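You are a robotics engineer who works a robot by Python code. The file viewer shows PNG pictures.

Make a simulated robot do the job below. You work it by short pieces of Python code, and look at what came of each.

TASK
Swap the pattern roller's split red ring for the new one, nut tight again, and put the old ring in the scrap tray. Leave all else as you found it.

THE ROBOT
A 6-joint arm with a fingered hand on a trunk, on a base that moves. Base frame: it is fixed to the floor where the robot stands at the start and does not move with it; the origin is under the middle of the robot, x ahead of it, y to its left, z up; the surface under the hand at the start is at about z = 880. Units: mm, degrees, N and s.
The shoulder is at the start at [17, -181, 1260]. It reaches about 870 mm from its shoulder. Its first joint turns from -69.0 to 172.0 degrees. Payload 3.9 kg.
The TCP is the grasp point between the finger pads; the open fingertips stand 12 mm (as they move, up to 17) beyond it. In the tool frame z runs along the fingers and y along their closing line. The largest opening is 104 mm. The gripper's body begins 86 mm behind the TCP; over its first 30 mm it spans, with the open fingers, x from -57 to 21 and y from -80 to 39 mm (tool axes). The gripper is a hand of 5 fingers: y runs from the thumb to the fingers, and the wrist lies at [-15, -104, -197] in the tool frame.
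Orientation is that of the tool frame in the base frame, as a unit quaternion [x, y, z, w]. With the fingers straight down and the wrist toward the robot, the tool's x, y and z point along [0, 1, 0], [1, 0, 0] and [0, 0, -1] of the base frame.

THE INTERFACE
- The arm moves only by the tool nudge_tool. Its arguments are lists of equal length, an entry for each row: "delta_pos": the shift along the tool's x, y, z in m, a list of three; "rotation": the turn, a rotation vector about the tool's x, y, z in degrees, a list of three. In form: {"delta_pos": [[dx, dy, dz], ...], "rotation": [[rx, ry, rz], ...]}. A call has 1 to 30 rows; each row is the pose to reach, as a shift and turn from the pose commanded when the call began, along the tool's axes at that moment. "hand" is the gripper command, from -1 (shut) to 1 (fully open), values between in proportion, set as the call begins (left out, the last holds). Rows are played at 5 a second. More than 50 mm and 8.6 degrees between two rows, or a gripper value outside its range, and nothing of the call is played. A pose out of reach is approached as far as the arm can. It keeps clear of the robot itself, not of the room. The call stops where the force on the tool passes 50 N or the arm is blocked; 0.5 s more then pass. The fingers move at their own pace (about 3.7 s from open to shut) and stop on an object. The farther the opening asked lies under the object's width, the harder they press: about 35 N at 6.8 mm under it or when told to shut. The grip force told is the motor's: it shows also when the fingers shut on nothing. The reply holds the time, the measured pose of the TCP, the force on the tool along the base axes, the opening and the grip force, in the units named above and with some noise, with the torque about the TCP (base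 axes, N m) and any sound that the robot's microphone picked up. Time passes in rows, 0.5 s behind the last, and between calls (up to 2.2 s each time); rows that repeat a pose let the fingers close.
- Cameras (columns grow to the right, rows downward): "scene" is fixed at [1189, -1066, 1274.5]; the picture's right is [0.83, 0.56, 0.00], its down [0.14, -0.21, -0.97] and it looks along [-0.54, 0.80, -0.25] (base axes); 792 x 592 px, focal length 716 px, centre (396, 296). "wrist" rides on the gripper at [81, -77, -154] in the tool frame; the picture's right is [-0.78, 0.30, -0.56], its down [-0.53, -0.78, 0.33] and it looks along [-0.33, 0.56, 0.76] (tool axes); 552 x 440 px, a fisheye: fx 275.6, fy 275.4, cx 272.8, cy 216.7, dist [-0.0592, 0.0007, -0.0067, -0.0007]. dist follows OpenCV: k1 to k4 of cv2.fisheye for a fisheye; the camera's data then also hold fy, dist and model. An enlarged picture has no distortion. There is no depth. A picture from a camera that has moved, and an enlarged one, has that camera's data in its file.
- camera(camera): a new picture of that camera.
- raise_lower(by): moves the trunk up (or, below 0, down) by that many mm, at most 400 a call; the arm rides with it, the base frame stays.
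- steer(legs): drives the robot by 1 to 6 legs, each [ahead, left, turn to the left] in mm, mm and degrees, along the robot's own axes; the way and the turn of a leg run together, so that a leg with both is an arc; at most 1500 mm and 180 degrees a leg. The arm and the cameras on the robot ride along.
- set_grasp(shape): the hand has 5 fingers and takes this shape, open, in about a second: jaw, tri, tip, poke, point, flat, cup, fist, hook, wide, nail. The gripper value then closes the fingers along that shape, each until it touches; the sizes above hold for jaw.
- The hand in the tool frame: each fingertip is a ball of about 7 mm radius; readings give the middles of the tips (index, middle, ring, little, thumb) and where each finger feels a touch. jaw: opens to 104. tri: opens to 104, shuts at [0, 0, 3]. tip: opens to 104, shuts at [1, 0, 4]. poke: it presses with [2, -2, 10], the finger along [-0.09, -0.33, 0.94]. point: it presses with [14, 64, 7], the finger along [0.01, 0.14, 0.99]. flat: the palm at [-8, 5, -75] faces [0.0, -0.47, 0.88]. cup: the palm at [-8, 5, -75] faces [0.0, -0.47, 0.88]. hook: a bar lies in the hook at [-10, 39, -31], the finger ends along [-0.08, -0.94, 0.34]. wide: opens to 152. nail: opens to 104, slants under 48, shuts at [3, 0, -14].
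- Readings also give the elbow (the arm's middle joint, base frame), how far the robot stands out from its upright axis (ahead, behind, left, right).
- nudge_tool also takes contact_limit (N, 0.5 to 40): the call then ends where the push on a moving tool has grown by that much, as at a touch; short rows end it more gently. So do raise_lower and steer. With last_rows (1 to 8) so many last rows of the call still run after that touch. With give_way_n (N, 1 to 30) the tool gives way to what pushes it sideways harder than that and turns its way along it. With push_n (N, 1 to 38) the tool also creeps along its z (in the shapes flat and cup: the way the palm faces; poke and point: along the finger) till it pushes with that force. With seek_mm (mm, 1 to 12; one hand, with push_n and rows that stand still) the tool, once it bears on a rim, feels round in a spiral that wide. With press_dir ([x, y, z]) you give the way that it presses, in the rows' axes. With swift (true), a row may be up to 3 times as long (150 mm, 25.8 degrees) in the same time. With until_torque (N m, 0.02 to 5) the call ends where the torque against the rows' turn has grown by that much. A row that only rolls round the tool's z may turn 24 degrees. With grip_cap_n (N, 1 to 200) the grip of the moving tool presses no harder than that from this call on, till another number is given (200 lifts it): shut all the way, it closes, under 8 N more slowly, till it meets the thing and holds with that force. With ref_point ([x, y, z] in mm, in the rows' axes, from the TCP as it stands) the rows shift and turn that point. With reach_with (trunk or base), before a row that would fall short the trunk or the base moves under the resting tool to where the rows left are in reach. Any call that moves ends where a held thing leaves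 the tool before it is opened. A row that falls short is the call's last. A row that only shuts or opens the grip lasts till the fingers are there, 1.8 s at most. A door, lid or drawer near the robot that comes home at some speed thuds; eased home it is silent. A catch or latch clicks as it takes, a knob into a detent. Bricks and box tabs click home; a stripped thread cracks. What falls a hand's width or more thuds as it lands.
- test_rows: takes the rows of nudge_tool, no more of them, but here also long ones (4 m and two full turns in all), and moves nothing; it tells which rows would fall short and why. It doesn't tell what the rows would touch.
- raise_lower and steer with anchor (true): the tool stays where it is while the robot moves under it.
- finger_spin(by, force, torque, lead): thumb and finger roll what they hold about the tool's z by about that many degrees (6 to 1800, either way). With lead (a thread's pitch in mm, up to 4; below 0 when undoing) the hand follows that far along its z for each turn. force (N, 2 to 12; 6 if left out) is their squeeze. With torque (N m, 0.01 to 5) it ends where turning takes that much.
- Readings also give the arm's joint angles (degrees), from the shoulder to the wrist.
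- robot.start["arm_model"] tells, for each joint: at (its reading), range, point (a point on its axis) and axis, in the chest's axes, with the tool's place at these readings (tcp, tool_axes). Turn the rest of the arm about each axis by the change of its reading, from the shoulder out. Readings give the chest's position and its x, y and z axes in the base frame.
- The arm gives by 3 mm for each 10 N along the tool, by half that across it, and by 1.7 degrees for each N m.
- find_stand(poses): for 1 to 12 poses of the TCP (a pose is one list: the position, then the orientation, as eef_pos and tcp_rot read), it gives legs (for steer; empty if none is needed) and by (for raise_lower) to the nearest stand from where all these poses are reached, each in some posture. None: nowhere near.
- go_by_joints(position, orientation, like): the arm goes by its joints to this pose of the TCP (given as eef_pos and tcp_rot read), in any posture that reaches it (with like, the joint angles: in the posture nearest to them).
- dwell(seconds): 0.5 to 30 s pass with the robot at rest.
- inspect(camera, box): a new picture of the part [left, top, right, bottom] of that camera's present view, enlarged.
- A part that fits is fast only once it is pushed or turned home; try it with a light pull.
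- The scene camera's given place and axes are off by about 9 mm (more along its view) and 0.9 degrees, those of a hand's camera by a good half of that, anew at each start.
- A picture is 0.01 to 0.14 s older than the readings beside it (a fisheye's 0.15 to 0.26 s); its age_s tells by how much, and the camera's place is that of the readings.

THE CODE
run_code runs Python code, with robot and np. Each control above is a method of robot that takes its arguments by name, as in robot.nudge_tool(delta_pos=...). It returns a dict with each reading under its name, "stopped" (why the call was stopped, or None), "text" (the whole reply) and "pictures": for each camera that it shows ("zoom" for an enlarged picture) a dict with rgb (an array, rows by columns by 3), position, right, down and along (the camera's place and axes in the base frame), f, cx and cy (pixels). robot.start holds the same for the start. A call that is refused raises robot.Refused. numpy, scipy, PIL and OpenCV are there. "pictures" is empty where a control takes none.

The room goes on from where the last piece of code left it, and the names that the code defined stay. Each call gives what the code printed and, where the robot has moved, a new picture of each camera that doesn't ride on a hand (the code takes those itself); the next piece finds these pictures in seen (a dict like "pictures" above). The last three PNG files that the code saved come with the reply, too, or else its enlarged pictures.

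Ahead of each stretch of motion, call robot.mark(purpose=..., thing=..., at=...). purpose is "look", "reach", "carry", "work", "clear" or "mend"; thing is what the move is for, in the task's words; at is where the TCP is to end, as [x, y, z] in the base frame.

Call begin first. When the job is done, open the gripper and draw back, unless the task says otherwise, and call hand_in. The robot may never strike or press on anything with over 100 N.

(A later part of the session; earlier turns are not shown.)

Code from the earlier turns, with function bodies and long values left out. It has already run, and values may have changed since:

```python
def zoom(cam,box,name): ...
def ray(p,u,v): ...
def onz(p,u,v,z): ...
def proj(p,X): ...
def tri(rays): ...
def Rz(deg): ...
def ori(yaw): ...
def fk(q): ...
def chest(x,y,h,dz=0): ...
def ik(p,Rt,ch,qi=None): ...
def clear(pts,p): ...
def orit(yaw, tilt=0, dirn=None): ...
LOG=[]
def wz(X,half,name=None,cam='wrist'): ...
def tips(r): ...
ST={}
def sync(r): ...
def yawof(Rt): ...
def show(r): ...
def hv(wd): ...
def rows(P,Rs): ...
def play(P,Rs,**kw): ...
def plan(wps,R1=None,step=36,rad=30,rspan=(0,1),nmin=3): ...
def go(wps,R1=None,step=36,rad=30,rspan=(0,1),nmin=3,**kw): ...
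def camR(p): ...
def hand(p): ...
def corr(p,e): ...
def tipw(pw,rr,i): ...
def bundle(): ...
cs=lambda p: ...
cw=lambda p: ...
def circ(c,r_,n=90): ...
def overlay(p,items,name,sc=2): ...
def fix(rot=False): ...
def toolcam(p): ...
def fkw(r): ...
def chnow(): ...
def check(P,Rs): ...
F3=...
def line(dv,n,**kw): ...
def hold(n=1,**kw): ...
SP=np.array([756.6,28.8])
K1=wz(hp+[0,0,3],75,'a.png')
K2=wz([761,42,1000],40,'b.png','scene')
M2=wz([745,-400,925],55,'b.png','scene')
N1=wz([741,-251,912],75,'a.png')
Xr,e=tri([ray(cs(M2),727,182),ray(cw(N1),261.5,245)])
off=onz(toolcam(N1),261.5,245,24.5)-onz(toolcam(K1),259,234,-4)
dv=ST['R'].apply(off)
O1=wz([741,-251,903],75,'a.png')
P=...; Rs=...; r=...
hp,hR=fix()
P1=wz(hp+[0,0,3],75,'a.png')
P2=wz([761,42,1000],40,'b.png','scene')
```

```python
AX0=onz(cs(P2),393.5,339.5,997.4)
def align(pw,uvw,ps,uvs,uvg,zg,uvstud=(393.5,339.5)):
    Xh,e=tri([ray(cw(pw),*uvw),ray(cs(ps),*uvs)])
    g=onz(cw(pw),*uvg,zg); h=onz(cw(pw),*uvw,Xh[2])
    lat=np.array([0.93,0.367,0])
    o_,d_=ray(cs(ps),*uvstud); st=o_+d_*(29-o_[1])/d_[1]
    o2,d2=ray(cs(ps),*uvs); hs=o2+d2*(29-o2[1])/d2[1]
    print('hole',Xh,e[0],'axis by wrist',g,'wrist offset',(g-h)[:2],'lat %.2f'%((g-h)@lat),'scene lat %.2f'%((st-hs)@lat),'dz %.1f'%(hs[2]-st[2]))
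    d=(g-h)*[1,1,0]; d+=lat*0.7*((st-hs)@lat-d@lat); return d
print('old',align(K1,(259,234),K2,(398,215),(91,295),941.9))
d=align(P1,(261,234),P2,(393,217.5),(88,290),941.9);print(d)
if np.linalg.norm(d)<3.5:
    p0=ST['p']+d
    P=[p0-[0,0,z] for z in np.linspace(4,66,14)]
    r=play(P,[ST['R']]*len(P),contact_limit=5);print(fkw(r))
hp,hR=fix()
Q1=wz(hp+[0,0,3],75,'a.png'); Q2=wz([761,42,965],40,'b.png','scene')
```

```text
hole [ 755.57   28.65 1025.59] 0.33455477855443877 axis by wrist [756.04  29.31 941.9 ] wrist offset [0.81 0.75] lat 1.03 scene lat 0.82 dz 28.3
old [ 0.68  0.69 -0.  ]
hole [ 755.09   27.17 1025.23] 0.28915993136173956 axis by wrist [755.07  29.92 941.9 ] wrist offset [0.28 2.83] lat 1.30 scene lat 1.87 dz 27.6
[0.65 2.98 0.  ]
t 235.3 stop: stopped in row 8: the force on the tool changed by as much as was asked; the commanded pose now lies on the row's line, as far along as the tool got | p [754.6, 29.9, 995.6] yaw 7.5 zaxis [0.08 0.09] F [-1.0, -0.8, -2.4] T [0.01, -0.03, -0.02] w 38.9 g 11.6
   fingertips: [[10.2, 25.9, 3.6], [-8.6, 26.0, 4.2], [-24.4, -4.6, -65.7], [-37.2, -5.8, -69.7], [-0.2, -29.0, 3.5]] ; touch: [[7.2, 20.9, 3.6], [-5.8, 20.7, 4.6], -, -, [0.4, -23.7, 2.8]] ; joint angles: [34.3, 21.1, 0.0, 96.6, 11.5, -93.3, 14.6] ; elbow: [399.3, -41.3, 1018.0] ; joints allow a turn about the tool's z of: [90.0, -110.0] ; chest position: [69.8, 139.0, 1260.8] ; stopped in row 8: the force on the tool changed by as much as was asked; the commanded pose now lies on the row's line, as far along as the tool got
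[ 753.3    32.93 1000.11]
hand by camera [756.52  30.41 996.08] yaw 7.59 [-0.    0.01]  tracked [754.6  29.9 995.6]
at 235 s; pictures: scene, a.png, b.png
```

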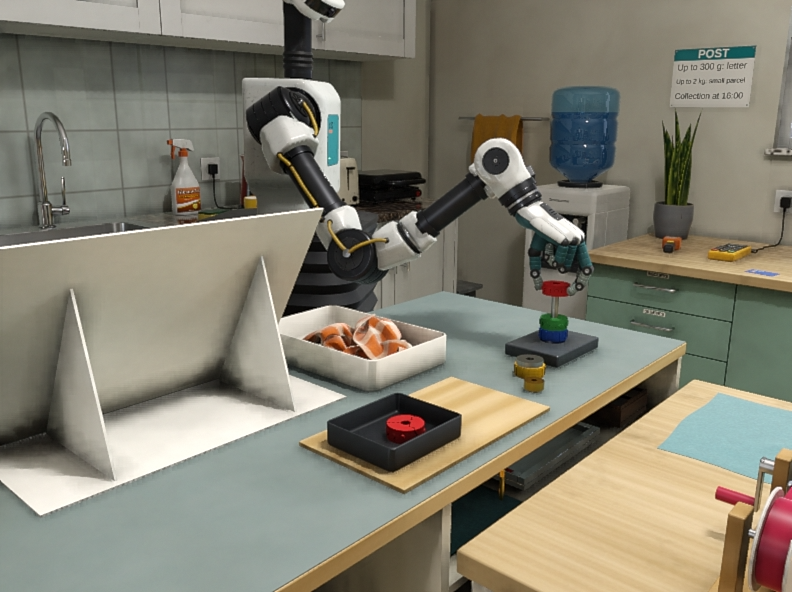

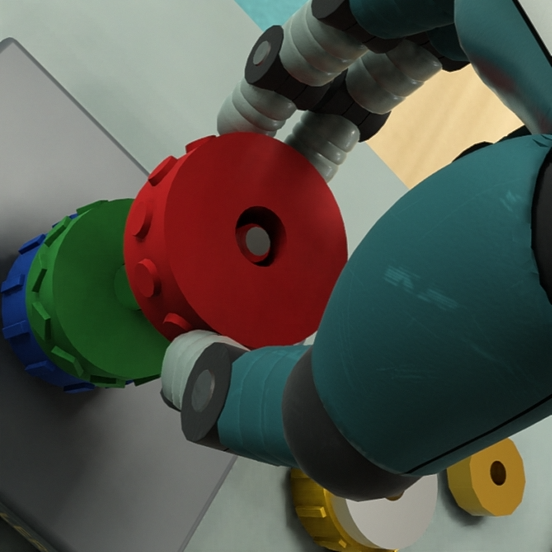

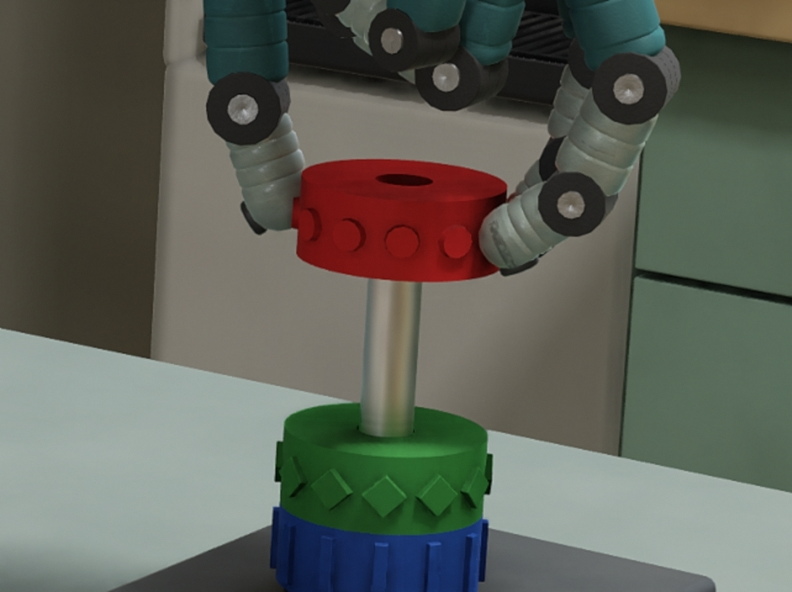

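```python
h_=onz(toolcam(Q1),261,236,-3.7);s_=onz(toolcam(Q1),258,241,-1.5);print(h_,s_,ori(7.5).apply(s_-h_))
ST['p']=np.array([757.2,31.5,996.5]);ST['R']=ori(7.5)
p0=ST['p']+[-0.7,-1.2,0]
P=[p0-[0,0,z] for z in [0,2,5,9,14,19,24,29,34,38,41.5]]
r=play(P,[ST['R']]*len(P),contact_limit=6);print(fkw(r))
hp,hR=fix()
Q1=wz(hp+[0,0,3],75,'a.png'); Q2=wz([761,42,965],40,'b.png','scene')
```

```text
[-0.79  0.57 -3.7 ] [-1.64  0.36 -1.5 ] [-0.1  -0.86 -2.2 ]
t 238.1 stop: None | p [754.9, 30.4, 956.8] yaw 7.5 zaxis [0.15 0.17] F [0.3, -2.9, 0.9] T [-0.01, -0.04, 0.03] w 38.9 g 12.2
   fingertips: [[10.2, 25.9, 3.6], [-9.0, 26.0, 3.5], [-24.4, -4.6, -65.7], [-37.2, -5.8, -69.7], [-0.2, -29.0, 3.5]] ; touch: [[6.2, 22.0, 4.4], [-5.9, 22.0, 4.2], -, -, [-0.1, -24.5, 2.8]] ; joint angles: [30.3, 20.4, 0.0, 94.8, 10.6, -87.5, 14.8] ; elbow: [382.4, -42.1, 1005.0] ; joints allow a turn about the tool's z of: [120.0, -100.0] ; chest position: [69.6, 138.9, 1260.9]
[752.49  32.71 960.75]
hand by camera [755.12  30.71 955.58] yaw 7.59 [0.15 0.19]  tracked [756.5  30.3 955. ]
at 238 s; pictures: scene, a.png, b.png
```

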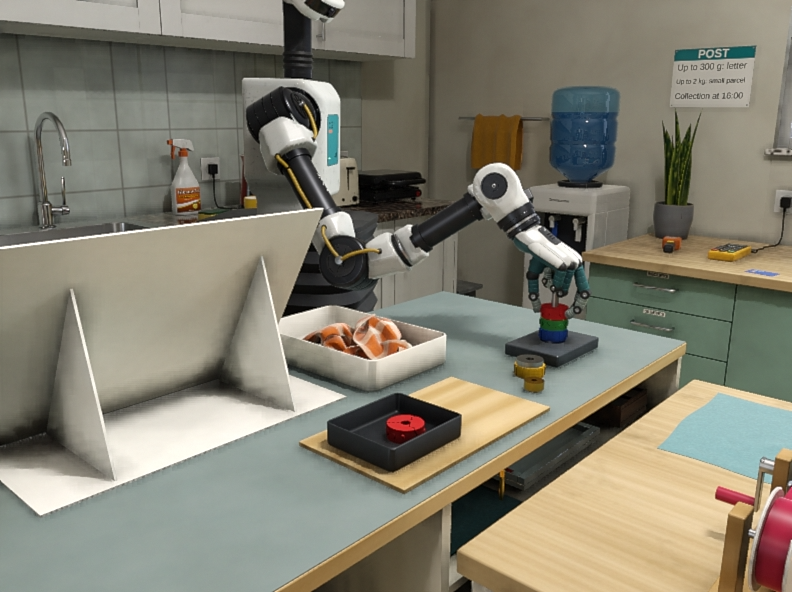

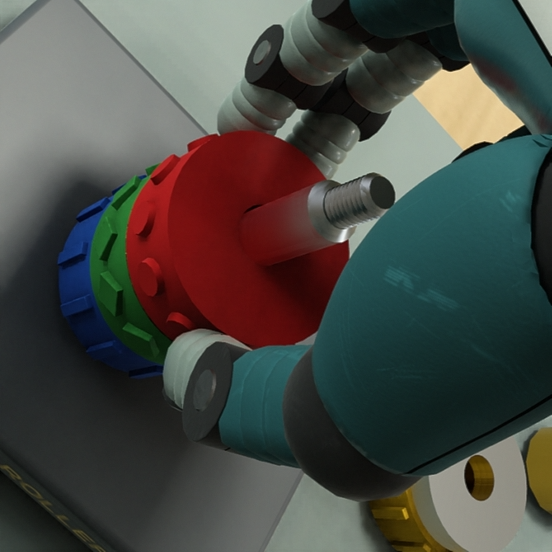

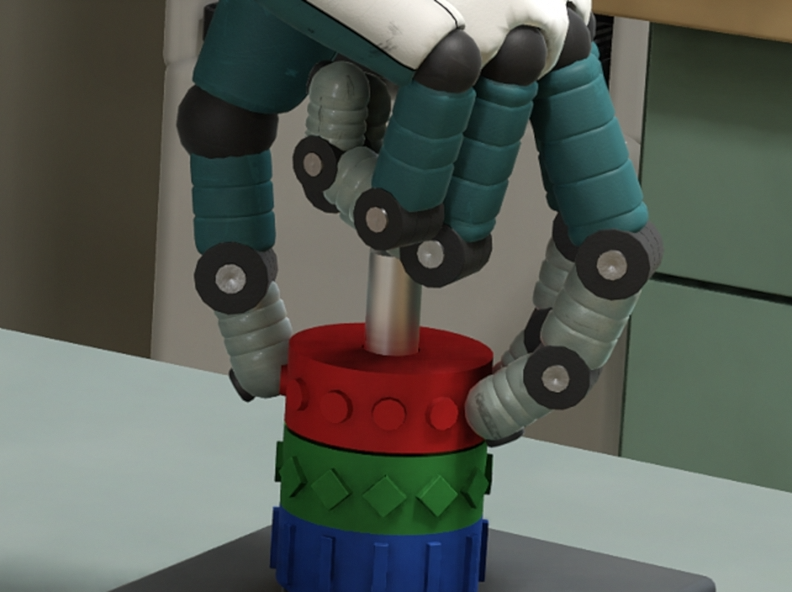

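```python
ST['p']=np.array([756.5,30.8,957.5])
robot.mark(purpose='clear',thing='new red ring',at=[756.5,30,956.5])
r=line([0,-0.8,-1],1,hand=hv(63));print(fkw(r))
p0=ST['p'].copy()
YG=np.array([772.0,-93.2,894.0])
robot.mark(purpose='reach',thing='yellow ring with the washer on it',at=[*map(float,YG)])
P,Rs=plan([[p0[0],p0[1],1030],[YG[0],YG[1],1030],YG],None,step=32,rad=[30,60])
r=play(P,Rs);print(fkw(r))
hp,hR=fix()
S1=wz(hp+[0,0,3],75,'a.png'); S2=wz([780,-85,900],40,'b.png','scene'); S3=wz([761,42,965],40,'c.png','scene')
```

```text
t 238.7 stop: None | p [755.0, 30.7, 954.6] yaw 7.7 zaxis [0.06 0.25] F [0.3, -0.3, 0.4] T [-0.01, 0.01, 0.0] w 45.5 g 0.1
   fingertips: [[9.2, 28.8, 4.0], [-8.5, 29.2, 4.1], [-24.4, -4.6, -65.7], [-37.2, -5.8, -69.7], [0.0, -33.0, 2.7]] ; joint angles: [30.1, 20.5, 0.0, 94.7, 10.9, -87.3, 14.9] ; elbow: [381.1, -44.3, 1006.0] ; joints allow a turn about the tool's z of: [120.0, -100.0] ; chest position: [69.6, 139.5, 1260.9]
[752.04  33.28 958.57]
t 241.8 stop: None | p [772.4, -93.5, 890.7] yaw 7.5 zaxis [0.06 0.25] F [0.2, -0.2, 0.5] T [-0.03, -0.06, -0.05] w 62.9 g 0.1
   fingertips: [[9.6, 38.5, 4.2], [-8.8, 38.0, 4.8], [-24.8, -7.3, -55.6], [-37.7, -7.8, -61.8], [0.5, -38.9, 3.3]] ; touch: [-, [-13.0, 38.3, 12.3], -, -, -] ; joint angles: [20.9, 38.0, 0.0, 85.3, 28.8, -69.4, 13.2] ; elbow: [363.4, -147.2, 1022.4] ; joints allow a turn about the tool's z of: [110.0, -70.0] ; chest position: [68.4, 138.4, 1258.8]
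[767.88 -91.29 894.42]
hand by camera [772.36 -93.68 893.41] yaw 7.62 [0.15 0.18]  tracked [772.  -93.2 894. ]
at 242 s; pictures: scene, a.png, b.png, c.png
```

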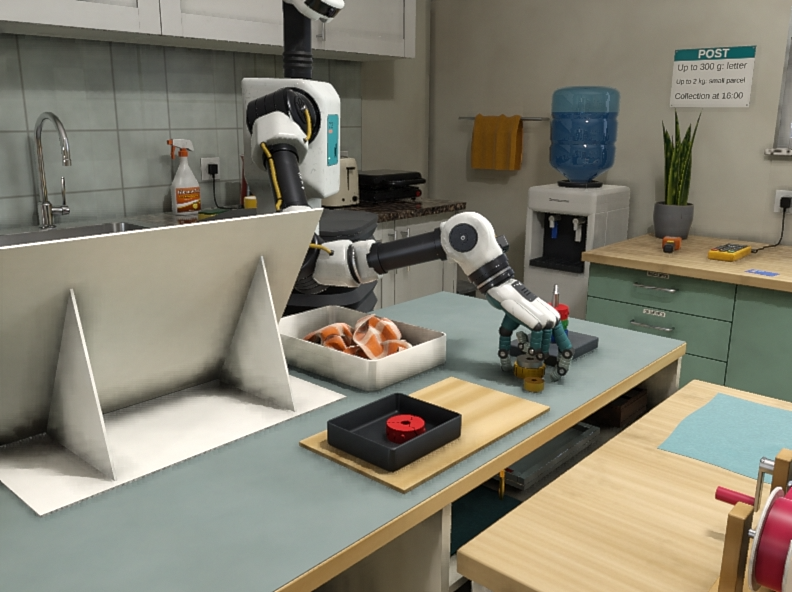

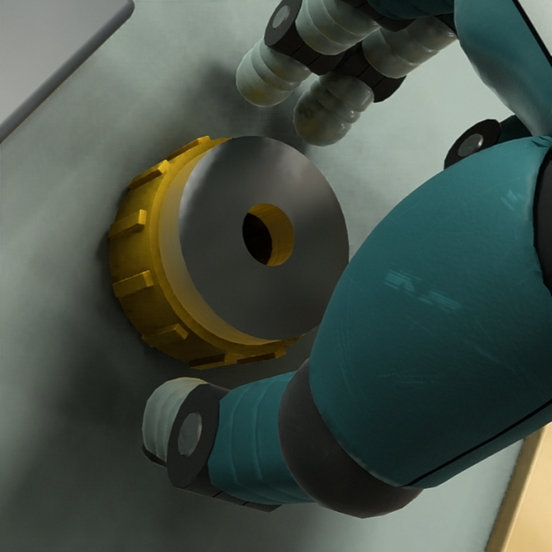

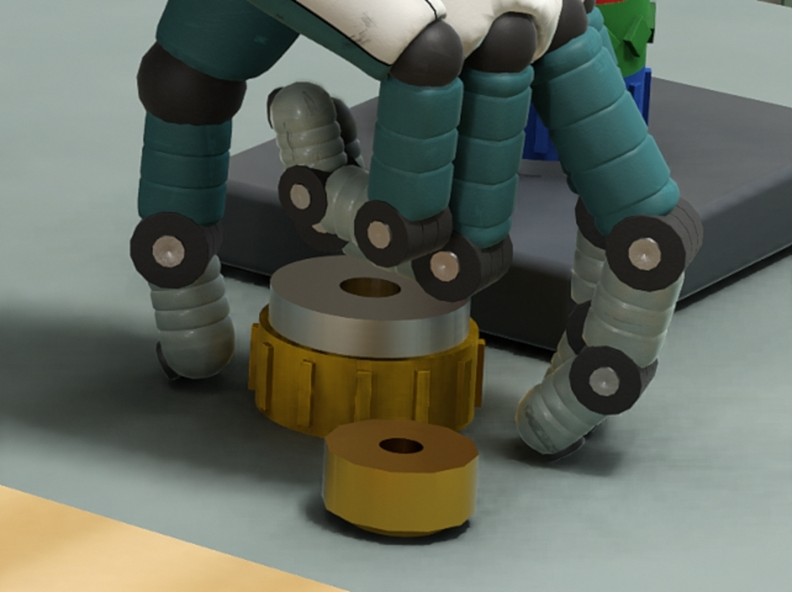

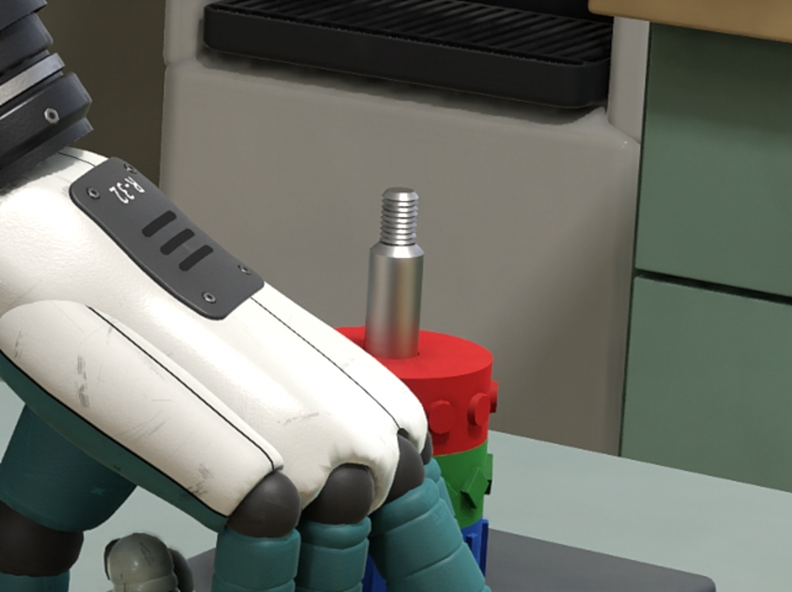

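```python
o_=onz(toolcam(S1),268,235,-14.5);print(o_)
dv=ST['R'].apply(o_*[1,1,0]+[0.3,0,0]);print(dv)
p1=ST['p']+dv+[0,0,3]
r=play([p1]*4,[ST['R']]*4,hand=-1,grip_cap_n=12);print(fkw(r))
if r['grasp_force']>8 and 34<r['gripper_width']<46:
    robot.mark(purpose='carry',thing='yellow ring with the washer on it',at=[*map(float,SP),975])
    P,Rs=plan([[p1[0],p1[1],1034],[756.4,29.6,1034],[756.4,29.6,1021]],None,step=26,rad=[65,12])
    r=play(P,Rs);print(fkw(r))
hp,hR=fix()
T1=wz(hp+[0,0,3],75,'a.png'); T2=wz([761,42,1000],40,'b.png','scene')
```

```text
[  3.39  -4.07 -14.5 ]
[-4.52  3.13  0.  ]
t 243.0 stop: None | p [766.9, -90.9, 895.8] yaw 7.5 zaxis [0.06 0.25] F [0.6, 0.0, 0.6] T [0.01, -0.03, 0.0] w 41.2 g 11.4
   mean force: [0.47, 0.23, 0.17] ; fingertips: [[9.0, 26.0, 4.1], [-8.7, 29.2, 3.8], [-24.8, -7.3, -55.6], [-37.7, -7.8, -61.8], [0.7, -30.5, 2.8]] ; touch: [[6.3, 20.9, 4.6], [-8.4, 21.3, 5.3], -, -, [0.1, -23.4, 3.1]] ; joint angles: [20.2, 38.2, 0.0, 87.0, 28.7, -70.2, 14.2] ; elbow: [357.6, -153.7, 1023.5] ; joints allow a turn about the tool's z of: [110.0, -70.0] ; chest position: [68.4, 138.5, 1258.8]
[763.92 -87.95 897.97]
t 246.3 stop: None | p [753.9, 29.7, 1019.7] yaw 7.5 zaxis [0.06 0.25] F [0.1, 0.3, -0.7] T [0.0, -0.03, 0.0] w 37.9 g 12.0
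   fingertips: [[9.2, 24.7, 4.1], [-9.1, 27.0, 3.9], [-24.8, -3.9, -66.4], [-36.4, -5.5, -71.3], [0.4, -28.9, 3.2]] ; touch: [[6.8, 20.9, 3.7], [-8.0, 22.2, 4.0], -, -, [0.4, -22.9, 2.2]] ; joint angles: [36.3, 21.8, 0.0, 98.1, 12.4, -96.6, 14.7] ; elbow: [407.5, -43.4, 1025.4] ; joints allow a turn about the tool's z of: [80.0, -90.0] ; chest position: [68.9, 138.6, 1260.1]
[ 750.26   31.26 1022.24]
hand by camera [ 755.62   29.03 1018.63] yaw 7.57 [0.16 0.25]  tracked [ 756.4   29.6 1021. ]
at 246 s; pictures: scene, a.png, b.png
```

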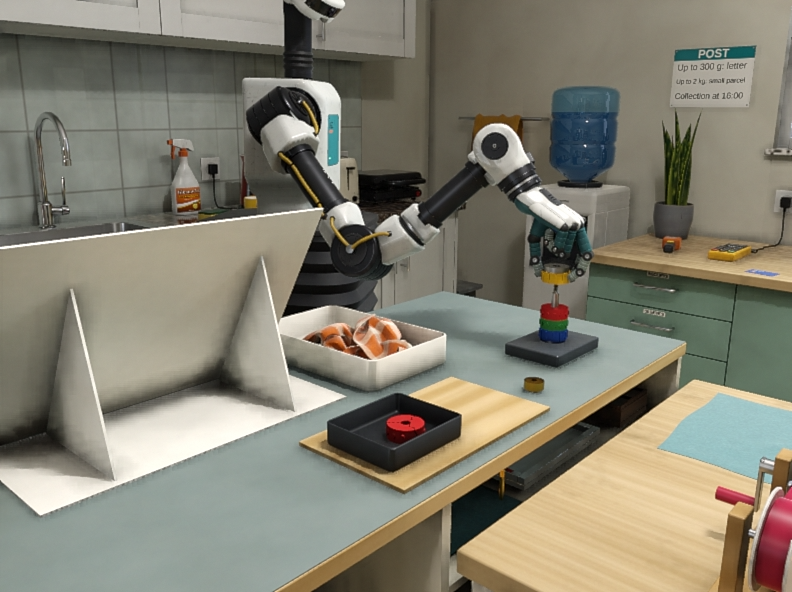

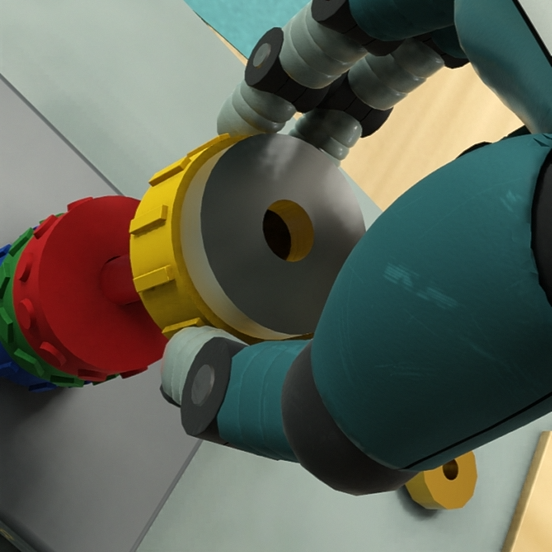

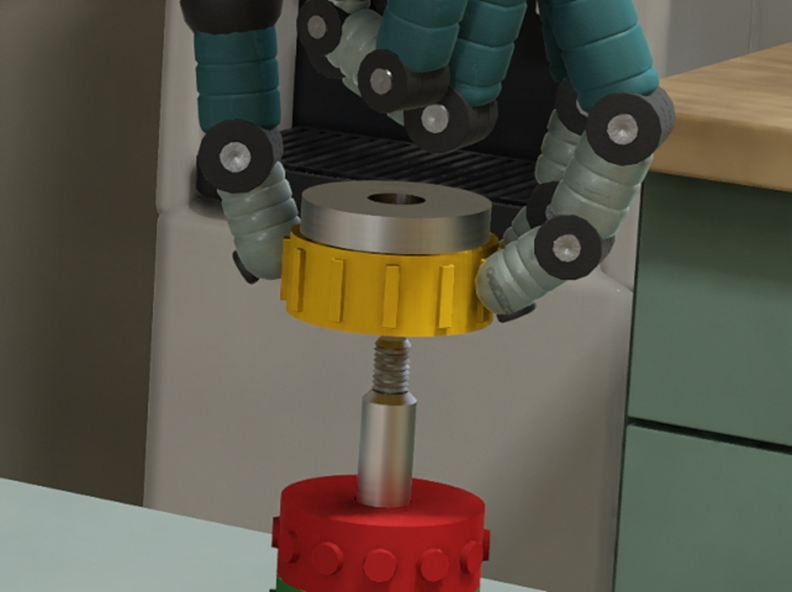

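```python
from scipy.ndimage import map_coordinates, gaussian_filter
from scipy.optimize import minimize
def fitcirc(p,c0,rad,angs=None,rng=3.0,mask=None):
    im=gaussian_filter(p['rgb'].astype(float),(0.8,0.8,0))
    t=np.radians(np.arange(0,360,3.) if angs is None else angs);U=np.c_[np.cos(t),np.sin(t),0*t]
    if mask is not None:
        uv=proj(p,np.array(c0)+U*rad);U=U[mask(uv[:,0],uv[:,1])]
    def sc(x):
        c=np.array(c0)+[x[0],x[1],0];v=[]
        for dr in (-.4,.4):
            uv=proj(p,c+U*(rad+dr));v.append(np.stack([map_coordinates(im[...,k],[uv[:,1]-.5,uv[:,0]-.5],order=1,mode='nearest') for k in range(3)],1))
        return -np.mean(np.sqrt(np.linalg.norm(v[0]-v[1],axis=1)))
    g=[(sc((a_,b_)),a_,b_) for a_ in np.arange(-rng,rng+.1,.3) for b_ in np.arange(-rng,rng+.1,.3)]
    x=minimize(sc,min(g)[1:],method='Nelder-Mead').x
    return np.array(c0)+[x[0],x[1],0]
Xh,e=tri([ray(cw(T1),288.5,231),ray(cs(T2),396.5,199)]);print(Xh,e)
cr=fitcirc(cw(T1),[756,29,959.9],23,mask=lambda u,v:u<128);print(cr)
ch_=fitcirc(cw(T1),Xh,21,mask=lambda u,v:(u<310)|(v<200));print(ch_)
overlay(cw(T1),[circ(cr,23),circ(cr,6.4),circ(ch_,21),circ(ch_,6.4),circ(ch_-[0,0,8],23),circ(ch_-[0,0,26],23)],'a.png')
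uvg=proj(cw(T1),cr)[0];uvh=proj(cw(T1),ch_)[0];print(uvg,uvh)
print(align(T1,uvh,T2,(396.5,199),uvg,959.9))
cg=fitcirc(cw(P1),[755,29,941.9],23,mask=lambda u,v:u<122);print('earlier',proj(cw(P1),cg),align(P1,(261,234),P2,(393,217.5),proj(cw(P1),cg)[0],941.9))
o2,d2=ray(cs(T2),396.5,199);hs=o2+d2*(29-o2[1])/d2[1]
overlay(cs(T2),[circ(hs,21),circ(hs-[0,0,8],23),circ(hs-[0,0,26],23),circ(hs-[0,0,26],6.4)],'b.png')
```

```text
[ 756.43   26.6  1029.86] [0.286338305570778, 0.2863383055707266]
[756.92  29.96 959.9 ]
[ 757.08   25.93 1029.86]
[124.34 281.32] [291.83 231.81]
hole [ 756.69   25.93 1030.  ] 0.2788302324742183 axis by wrist [756.92  29.96 959.9 ] wrist offset [-0.07  3.96] lat 1.39 scene lat 1.38 dz 31.8
[-0.07  3.96 -0.  ]
hole [ 755.09   27.17 1025.23] 0.28915993136173956 axis by wrist [754.54  30.73 941.9 ] wrist offset [-0.24  3.64] lat 1.11 scene lat 1.87 dz 27.6
earlier [[ 84.73 289.9 ]] [0.25 3.84 0.  ]
at 246 s; pictures: a.png, b.png
```

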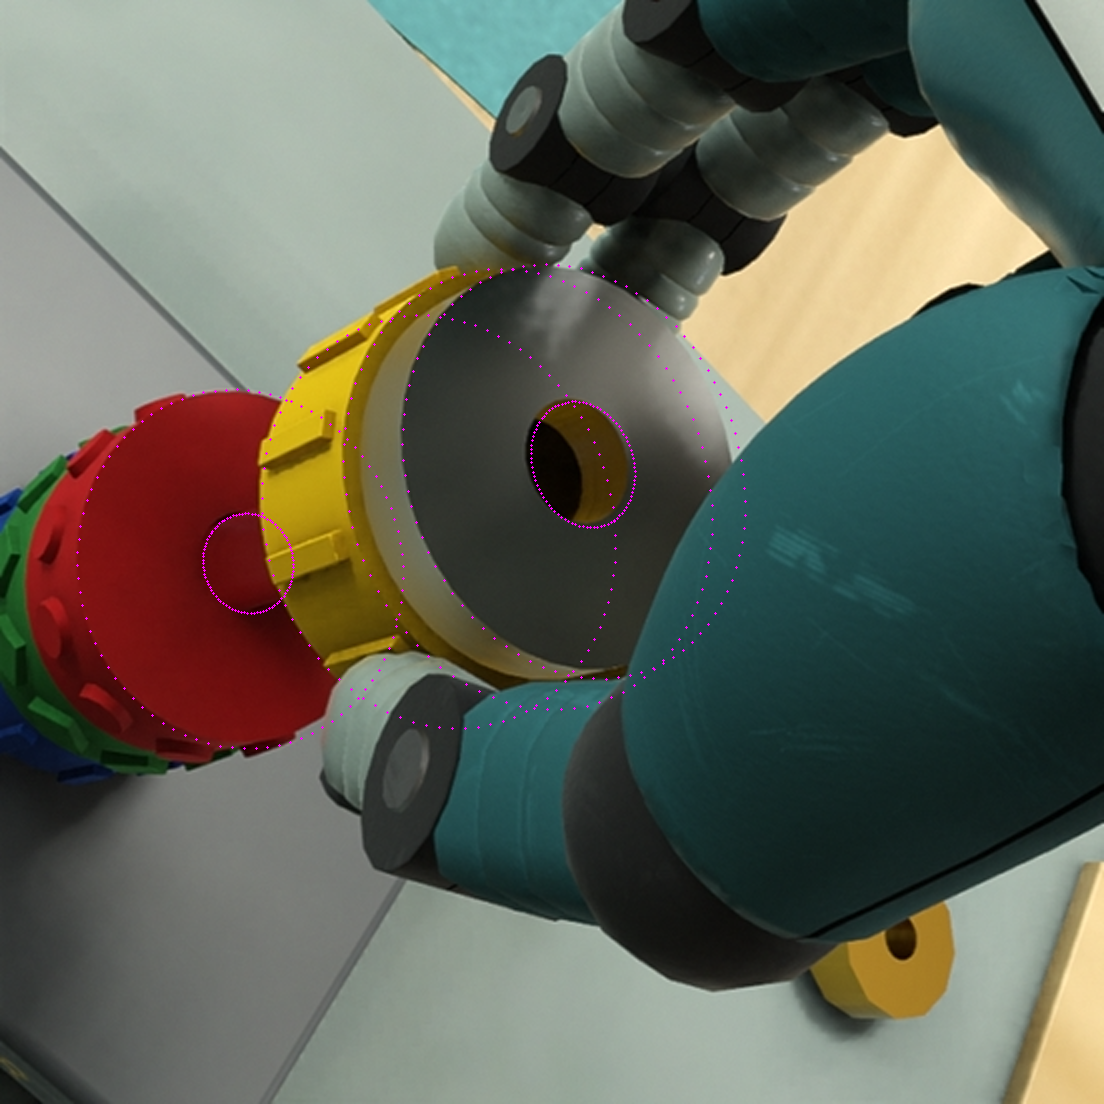

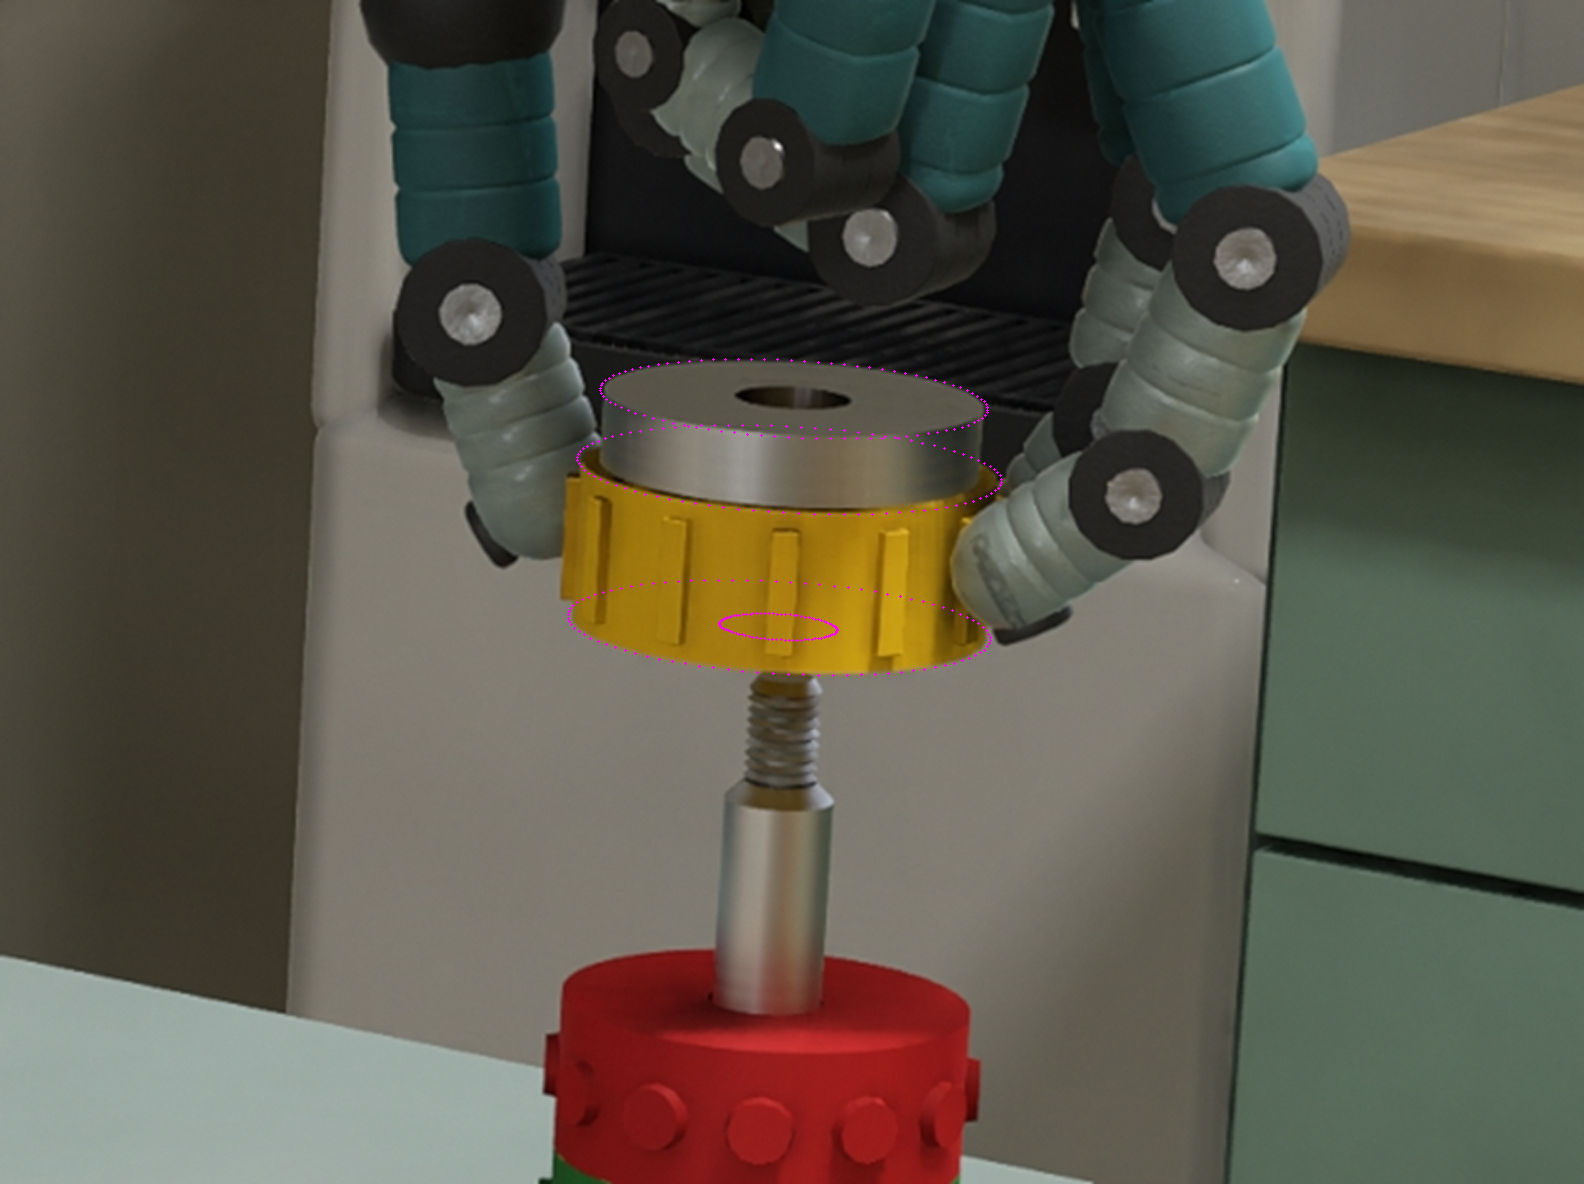

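```python
print(onz(toolcam(T1),289.5,231,-10))
p0=ST['p']+[0.0,2.2,0];keep=p0.copy()
P=[p0-[0,0,z] for z in [1,4,8,12,16,19,22,26,31,36,40,43.5]]
r=play(P,[ST['R']]*len(P),contact_limit=7);print(fkw(r))
hp,hR=fix()
U1=wz(hp+[0,0,3],75,'a.png'); U2=wz([761,42,975],40,'b.png','scene')
```

```text
[ -3.33   1.63 -10.  ]
t 249.3 stop: None | p [754.2, 30.6, 976.4] yaw 7.5 zaxis [0.06 0.25] F [-1.4, 0.0, 0.3] T [0.03, 0.03, 0.01] w 38.1 g 11.5
   fingertips: [[9.2, 24.7, 4.1], [-9.1, 27.0, 3.9], [-24.8, -3.9, -66.4], [-36.4, -5.5, -71.3], [0.4, -28.9, 3.2]] ; touch: [[7.0, 21.5, 4.4], [-7.9, 22.6, 4.0], -, -, [-0.2, -24.6, 3.1]] ; joint angles: [32.2, 20.8, 0.0, 95.9, 11.2, -90.5, 14.8] ; elbow: [391.6, -43.1, 1009.3] ; joints allow a turn about the tool's z of: [100.0, -100.0] ; chest position: [68.5, 138.7, 1260.1]
[751.37  32.92 979.94]
hand by camera [755.07  31.36 975.9 ] yaw 7.64 [-0.04  0.12]  tracked [756.4  31.8 977.5]
at 249 s; pictures: scene, a.png, b.png
```

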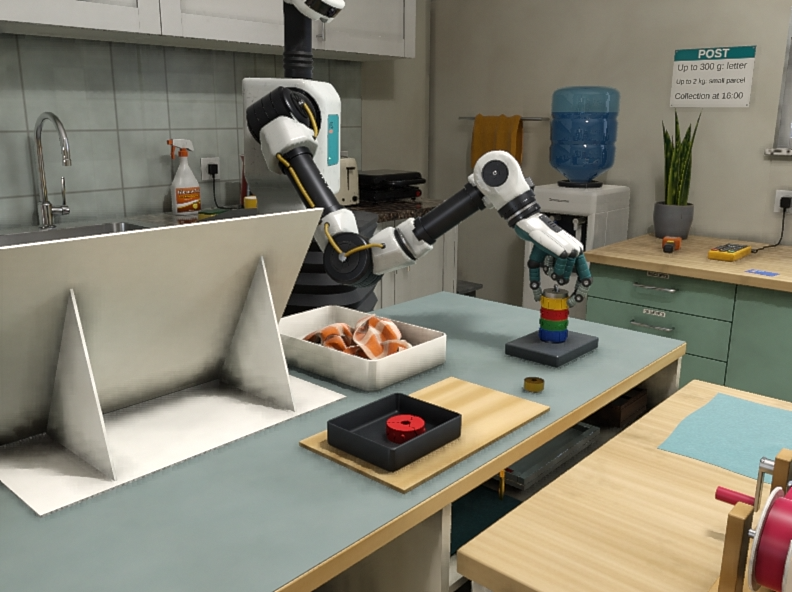

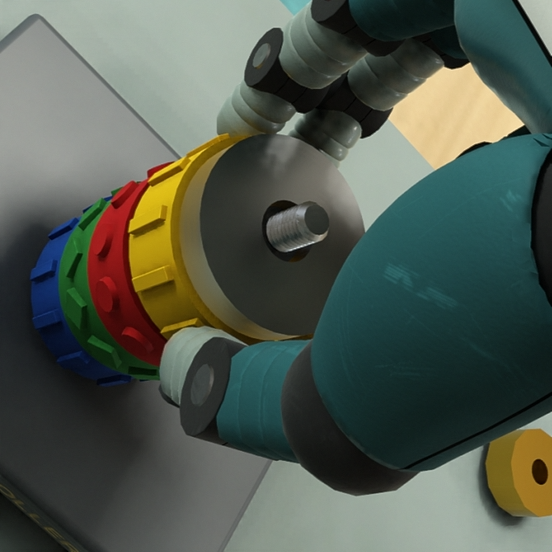

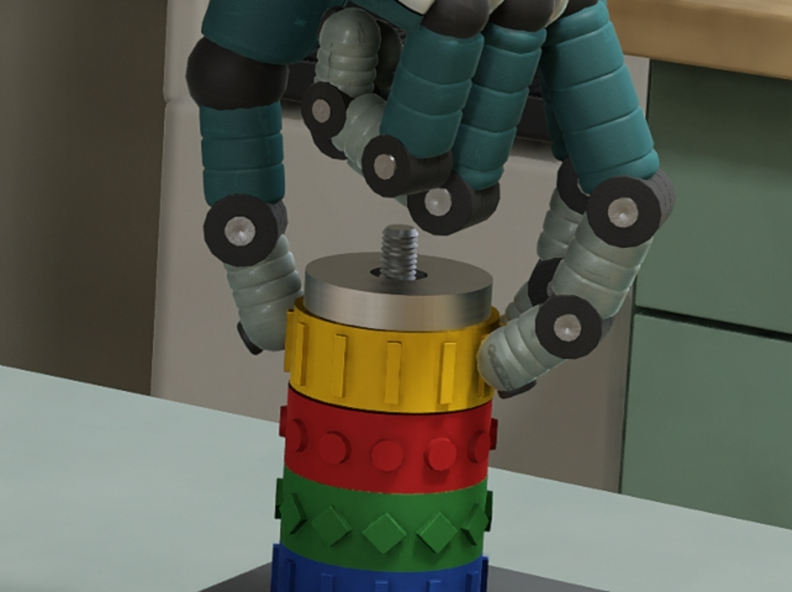

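```python
robot.mark(purpose='clear',thing='yellow ring with the washer on it',at=[756,31,976])
p1=ST['p']+[0,0,-1]
r=play([p1]*2,[ST['R']]*2,hand=hv(75))
robot.mark(purpose='reach',thing='nut',at=[803,-148,894])
P,Rs=plan([[p1[0],p1[1],1034],[802,-147,1010],[802,-147,922]],ori(0),step=34,rad=[26,70],rspan=(0.2,1))
o=check(P,Rs);print(np.round(P[:6]))
r=play(P,Rs);print(fkw(r))
r=robot.set_grasp(shape='tip');LOG.append(r);show(r);print(fkw(r))
hp,hR=fix()
V1=wz([803,-148,895],45,'a.png'); V2=wz([808,-140,905],50,'b.png','scene'); V3=wz([761,42,975],30,'c.png','scene')
```

```text
t 251.0 stop: None | p [753.6, 30.5, 976.5] yaw 7.5 zaxis [0.06 0.25] F [-0.5, 0.2, 0.5] T [0.02, -0.02, -0.01] w 76.6 g 0.1
   fingertips: [[9.0, 43.8, 4.1], [-9.2, 44.3, 3.7], [-24.8, -7.5, -56.5], [-37.4, -7.9, -62.5], [-0.6, -46.3, 3.2]] ; joint angles: [32.0, 20.8, 0.0, 95.9, 11.2, -90.3, 14.8] ; elbow: [390.9, -38.9, 1011.3] ; joints allow a turn about the tool's z of: [100.0, -100.0] ; chest position: [68.7, 138.6, 1260.1]
rows 13 max err 0.0  card clearance 154  lowest elbow 1015 end q [ 29.  41.   0.  74.  29. -69.  13.] elbow [ 391. -151. 1053.]
[[ 756.   32.  987.]
 [ 756.   32. 1003.]
 [ 757.   28. 1023.]
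 [ 763.    5. 1030.]
 [ 770.  -23. 1027.]
 [ 778.  -54. 1023.]]
t 254.0 stop: None | p [799.7, -148.2, 921.8] yaw 0.2 zaxis [ 0.24 -0.08] F [0.3, 0.3, -1.5] T [0.02, 0.02, 0.01] w 76.6 g 0.1
   fingertips: [[9.0, 43.8, 4.1], [-9.2, 44.3, 3.7], [-24.8, -7.5, -56.5], [-37.4, -7.9, -62.5], [-0.6, -46.3, 3.2]] ; joint angles: [27.3, 41.7, 0.0, 77.0, 29.1, -69.7, 14.7] ; elbow: [388.0, -156.2, 1052.3] ; joints allow a turn about the tool's z of: [90.0, -60.0] ; chest position: [69.2, 137.4, 1259.6]
[ 797.28 -145.83  924.23]
t 254.9 stop: None | p [799.5, -147.9, 921.8] yaw 0.2 zaxis [ 0.24 -0.08] F [-0.2, 0.0, -0.5] T [0.02, 0.02, 0.0] w 97.9 g 0.1
   fingertips: [[0.0, 58.9, 1.4], [-9.5, -2.5, -42.3], [-24.8, -7.5, -56.5], [-37.4, -7.9, -62.5], [0.0, -57.3, 2.3]] ; joint angles: [27.3, 41.7, 0.0, 77.1, 29.1, -69.7, 14.7] ; elbow: [388.0, -156.2, 1052.3] ; chest position: [69.1, 137.4, 1259.6]
[ 797.4  -145.34  924.87]
hand by camera [ 800.74 -146.72  921.58] yaw 0.28 [ 0.2 -0. ]  tracked [ 802. -147.  922.]
at 255 s; pictures: scene, a.png, b.png, c.png
```

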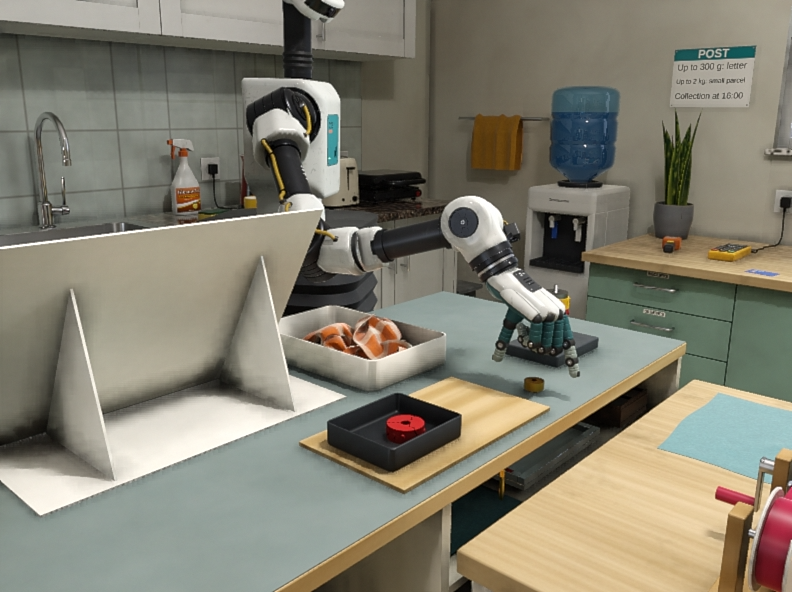

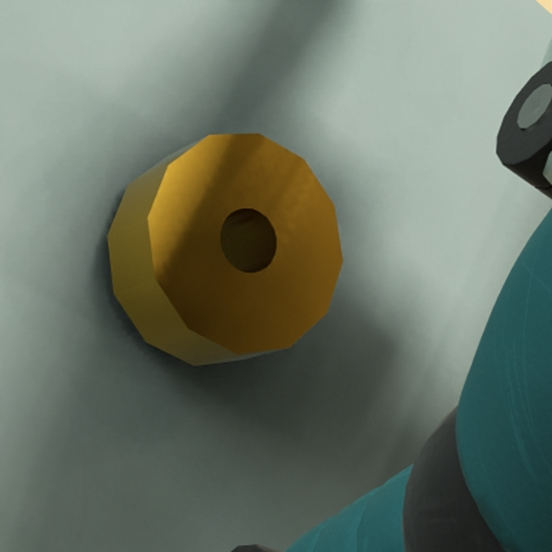

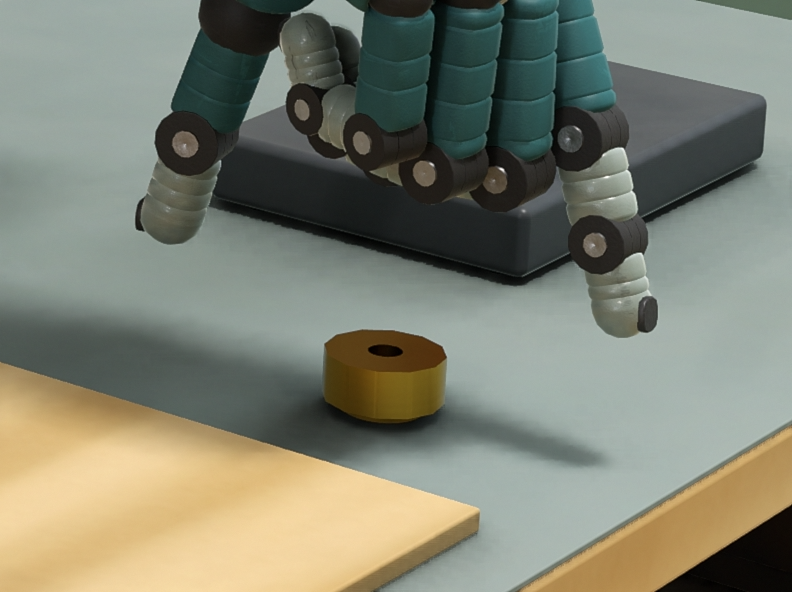

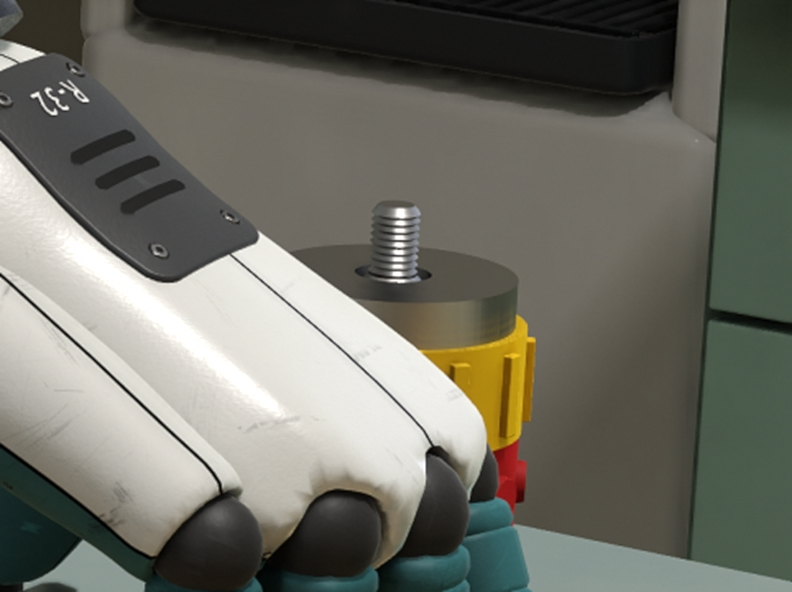

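```python
Xv,e=tri([ray(cw(V1),249,240.5),ray(cs(V2),385,350.5)]);print(Xv,e)
print([np.round(onz(toolcam(V1),249,240.5,z),1) for z in (23,24,25,26,27)])
c_=onz(cw(V1),249,240.5,895.4)
cor=[(148,217),(169,165),(209,135),(260,134),(305,160),(335,207),(343,262),(327,315),(290,349),(238,354),(188,328),(155,277)]
print([ (round(np.hypot(*(onz(cw(V1),*uv,895.4)-c_)[:2]),1), round(np.degrees(np.arctan2(*(onz(cw(V1),*uv,895.4)-c_)[1::-1]))%30)) for uv in cor])
print(proj(cs(V2),[tipw(V1,r,0),tipw(V1,r,4)]))
o_,d_=ray(cs(V3),393,273.5);print('washer top',o_+d_*(29-o_[1])/d_[1]);o_,d_=ray(cs(F3),386,340);print('before',o_+d_*(29-o_[1])/d_[1])
```

```text
[ 802.38 -146.82  895.3 ] [0.537838246138322, 0.5378382461382437]
[array([ 1.1, -0.4, 23. ]), array([ 0.7,  0. , 24. ]), array([ 0.3,  0.5, 25. ]), array([-0.2,  0.9, 26. ]), array([-0.6,  1.3, 27. ])]
[(np.float64(15.1), 16), (np.float64(15.0), 17), (np.float64(15.1), 17), (np.float64(15.0), 16), (np.float64(15.1), 17), (np.float64(15.0), 16), (np.float64(15.0), 17), (np.float64(15.2), 16), (np.float64(15.2), 17), (np.float64(15.0), 17), (np.float64(15.0), 17), (np.float64(15.0), 16)]
[[613.11 302.98]
 [171.48 212.4 ]]
washer top [756.65  29.   985.73]
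before [756.58  29.   985.72]
at 255 s; pictures: none, as the robot has not moved
```

```python
tgt=ST['p']+[0.9,0.0,-26.3]
r=go([tgt],ori(1.3),nmin=8,hand=hv(40));print(fkw(r))
W0=wz([803,-148,895],45,'c.png')
r=hold(1,hand=-1,grip_cap_n=12)
if r['grasp_force']>8 and 19<r['gripper_width']<32:
    robot.mark(purpose='carry',thing='nut',at=[756,29,1008])
    p1=ST['p'].copy()
    P,Rs=plan([[p1[0],p1[1],1005],[756.8,29.0,1036],[756.8,29.0,1019]],ori(21.5),step=32,rad=[70,15],rspan=(0.2,0.92))
    o=check(P,Rs)
    r=play(P,Rs);print(fkw(r))
hp,hR=fix()
W1=wz(hp-[0,0,10],60,'a.png'); W2=wz([761,42,1000],30,'b.png','scene')
```

```text
t 257.1 stop: None | p [801.7, -147.7, 893.5] yaw 1.1 zaxis [-0.    0.16] F [0.6, 0.2, 0.1] T [0.0, 0.01, -0.03] w 40.4 g 0.0
   fingertips: [[0.6, 26.2, 4.2], [-8.3, -4.7, -47.3], [-24.8, -7.5, -56.5], [-37.4, -7.9, -62.5], [-0.1, -28.0, 3.0]] ; joint angles: [27.0, 40.1, 0.0, 73.2, 29.0, -65.9, 12.0] ; elbow: [382.6, -150.8, 1044.7] ; joints allow a turn about the tool's z of: [90.0, -50.0] ; chest position: [69.2, 137.5, 1259.6]
[ 798.84 -145.8   896.75]
t 258.7 stop: None | p [801.6, -147.7, 893.6] yaw 1.1 zaxis [-0.    0.16] F [-0.1, -0.5, 0.6] T [0.0, 0.01, 0.03] w 24.6 g 12.0
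   mean force: [-0.16, -0.15, -0.03] ; fingertips: [[0.5, 19.1, 3.9], [-8.7, -3.0, -52.0], [-25.4, -7.3, -60.5], [-35.5, -8.4, -65.6], [0.0, -20.4, 2.8]] ; touch: [[0.3, 15.5, 4.1], -, -, -, [0.0, -13.9, 3.5]] ; joint angles: [27.0, 40.1, 0.0, 73.2, 29.0, -65.9, 12.1] ; elbow: [382.6, -150.8, 1044.7] ; joints allow a turn about the tool's z of: [90.0, -50.0] ; chest position: [69.1, 137.4, 1259.6]
rows 13 max err 0.0  card clearance 153  lowest elbow 1035 end q [ 37.  26.   0.  96.  25. -94.   4.] elbow [ 413.  -66. 1035.]
t 261.8 stop: None | p [755.7, 29.4, 1017.4] yaw 21.4 zaxis [-0.06  0.32] F [-0.1, -0.7, -1.0] T [-0.04, -0.02, -0.01] w 24.6 g 11.8
   fingertips: [[0.5, 19.1, 3.9], [-9.1, -2.5, -59.0], [-24.6, -4.4, -65.7], [-35.9, -6.3, -70.9], [0.0, -20.4, 2.8]] ; touch: [[0.3, 14.4, 4.2], -, -, -, [-0.4, -15.1, 2.8]] ; joint angles: [36.2, 26.6, 0.0, 97.3, 25.5, -94.2, 4.8] ; elbow: [412.7, -67.9, 1036.0] ; joints allow a turn about the tool's z of: [100.0, -80.0] ; chest position: [68.5, 138.3, 1259.6]
[ 752.47   30.87 1020.27]
hand by camera [ 756.92   29.   1017.31] yaw 21.57 [-0.1   0.26]  tracked [ 756.8   29.  1019. ]
at 262 s; pictures: scene, c.png, a.png, b.png
```

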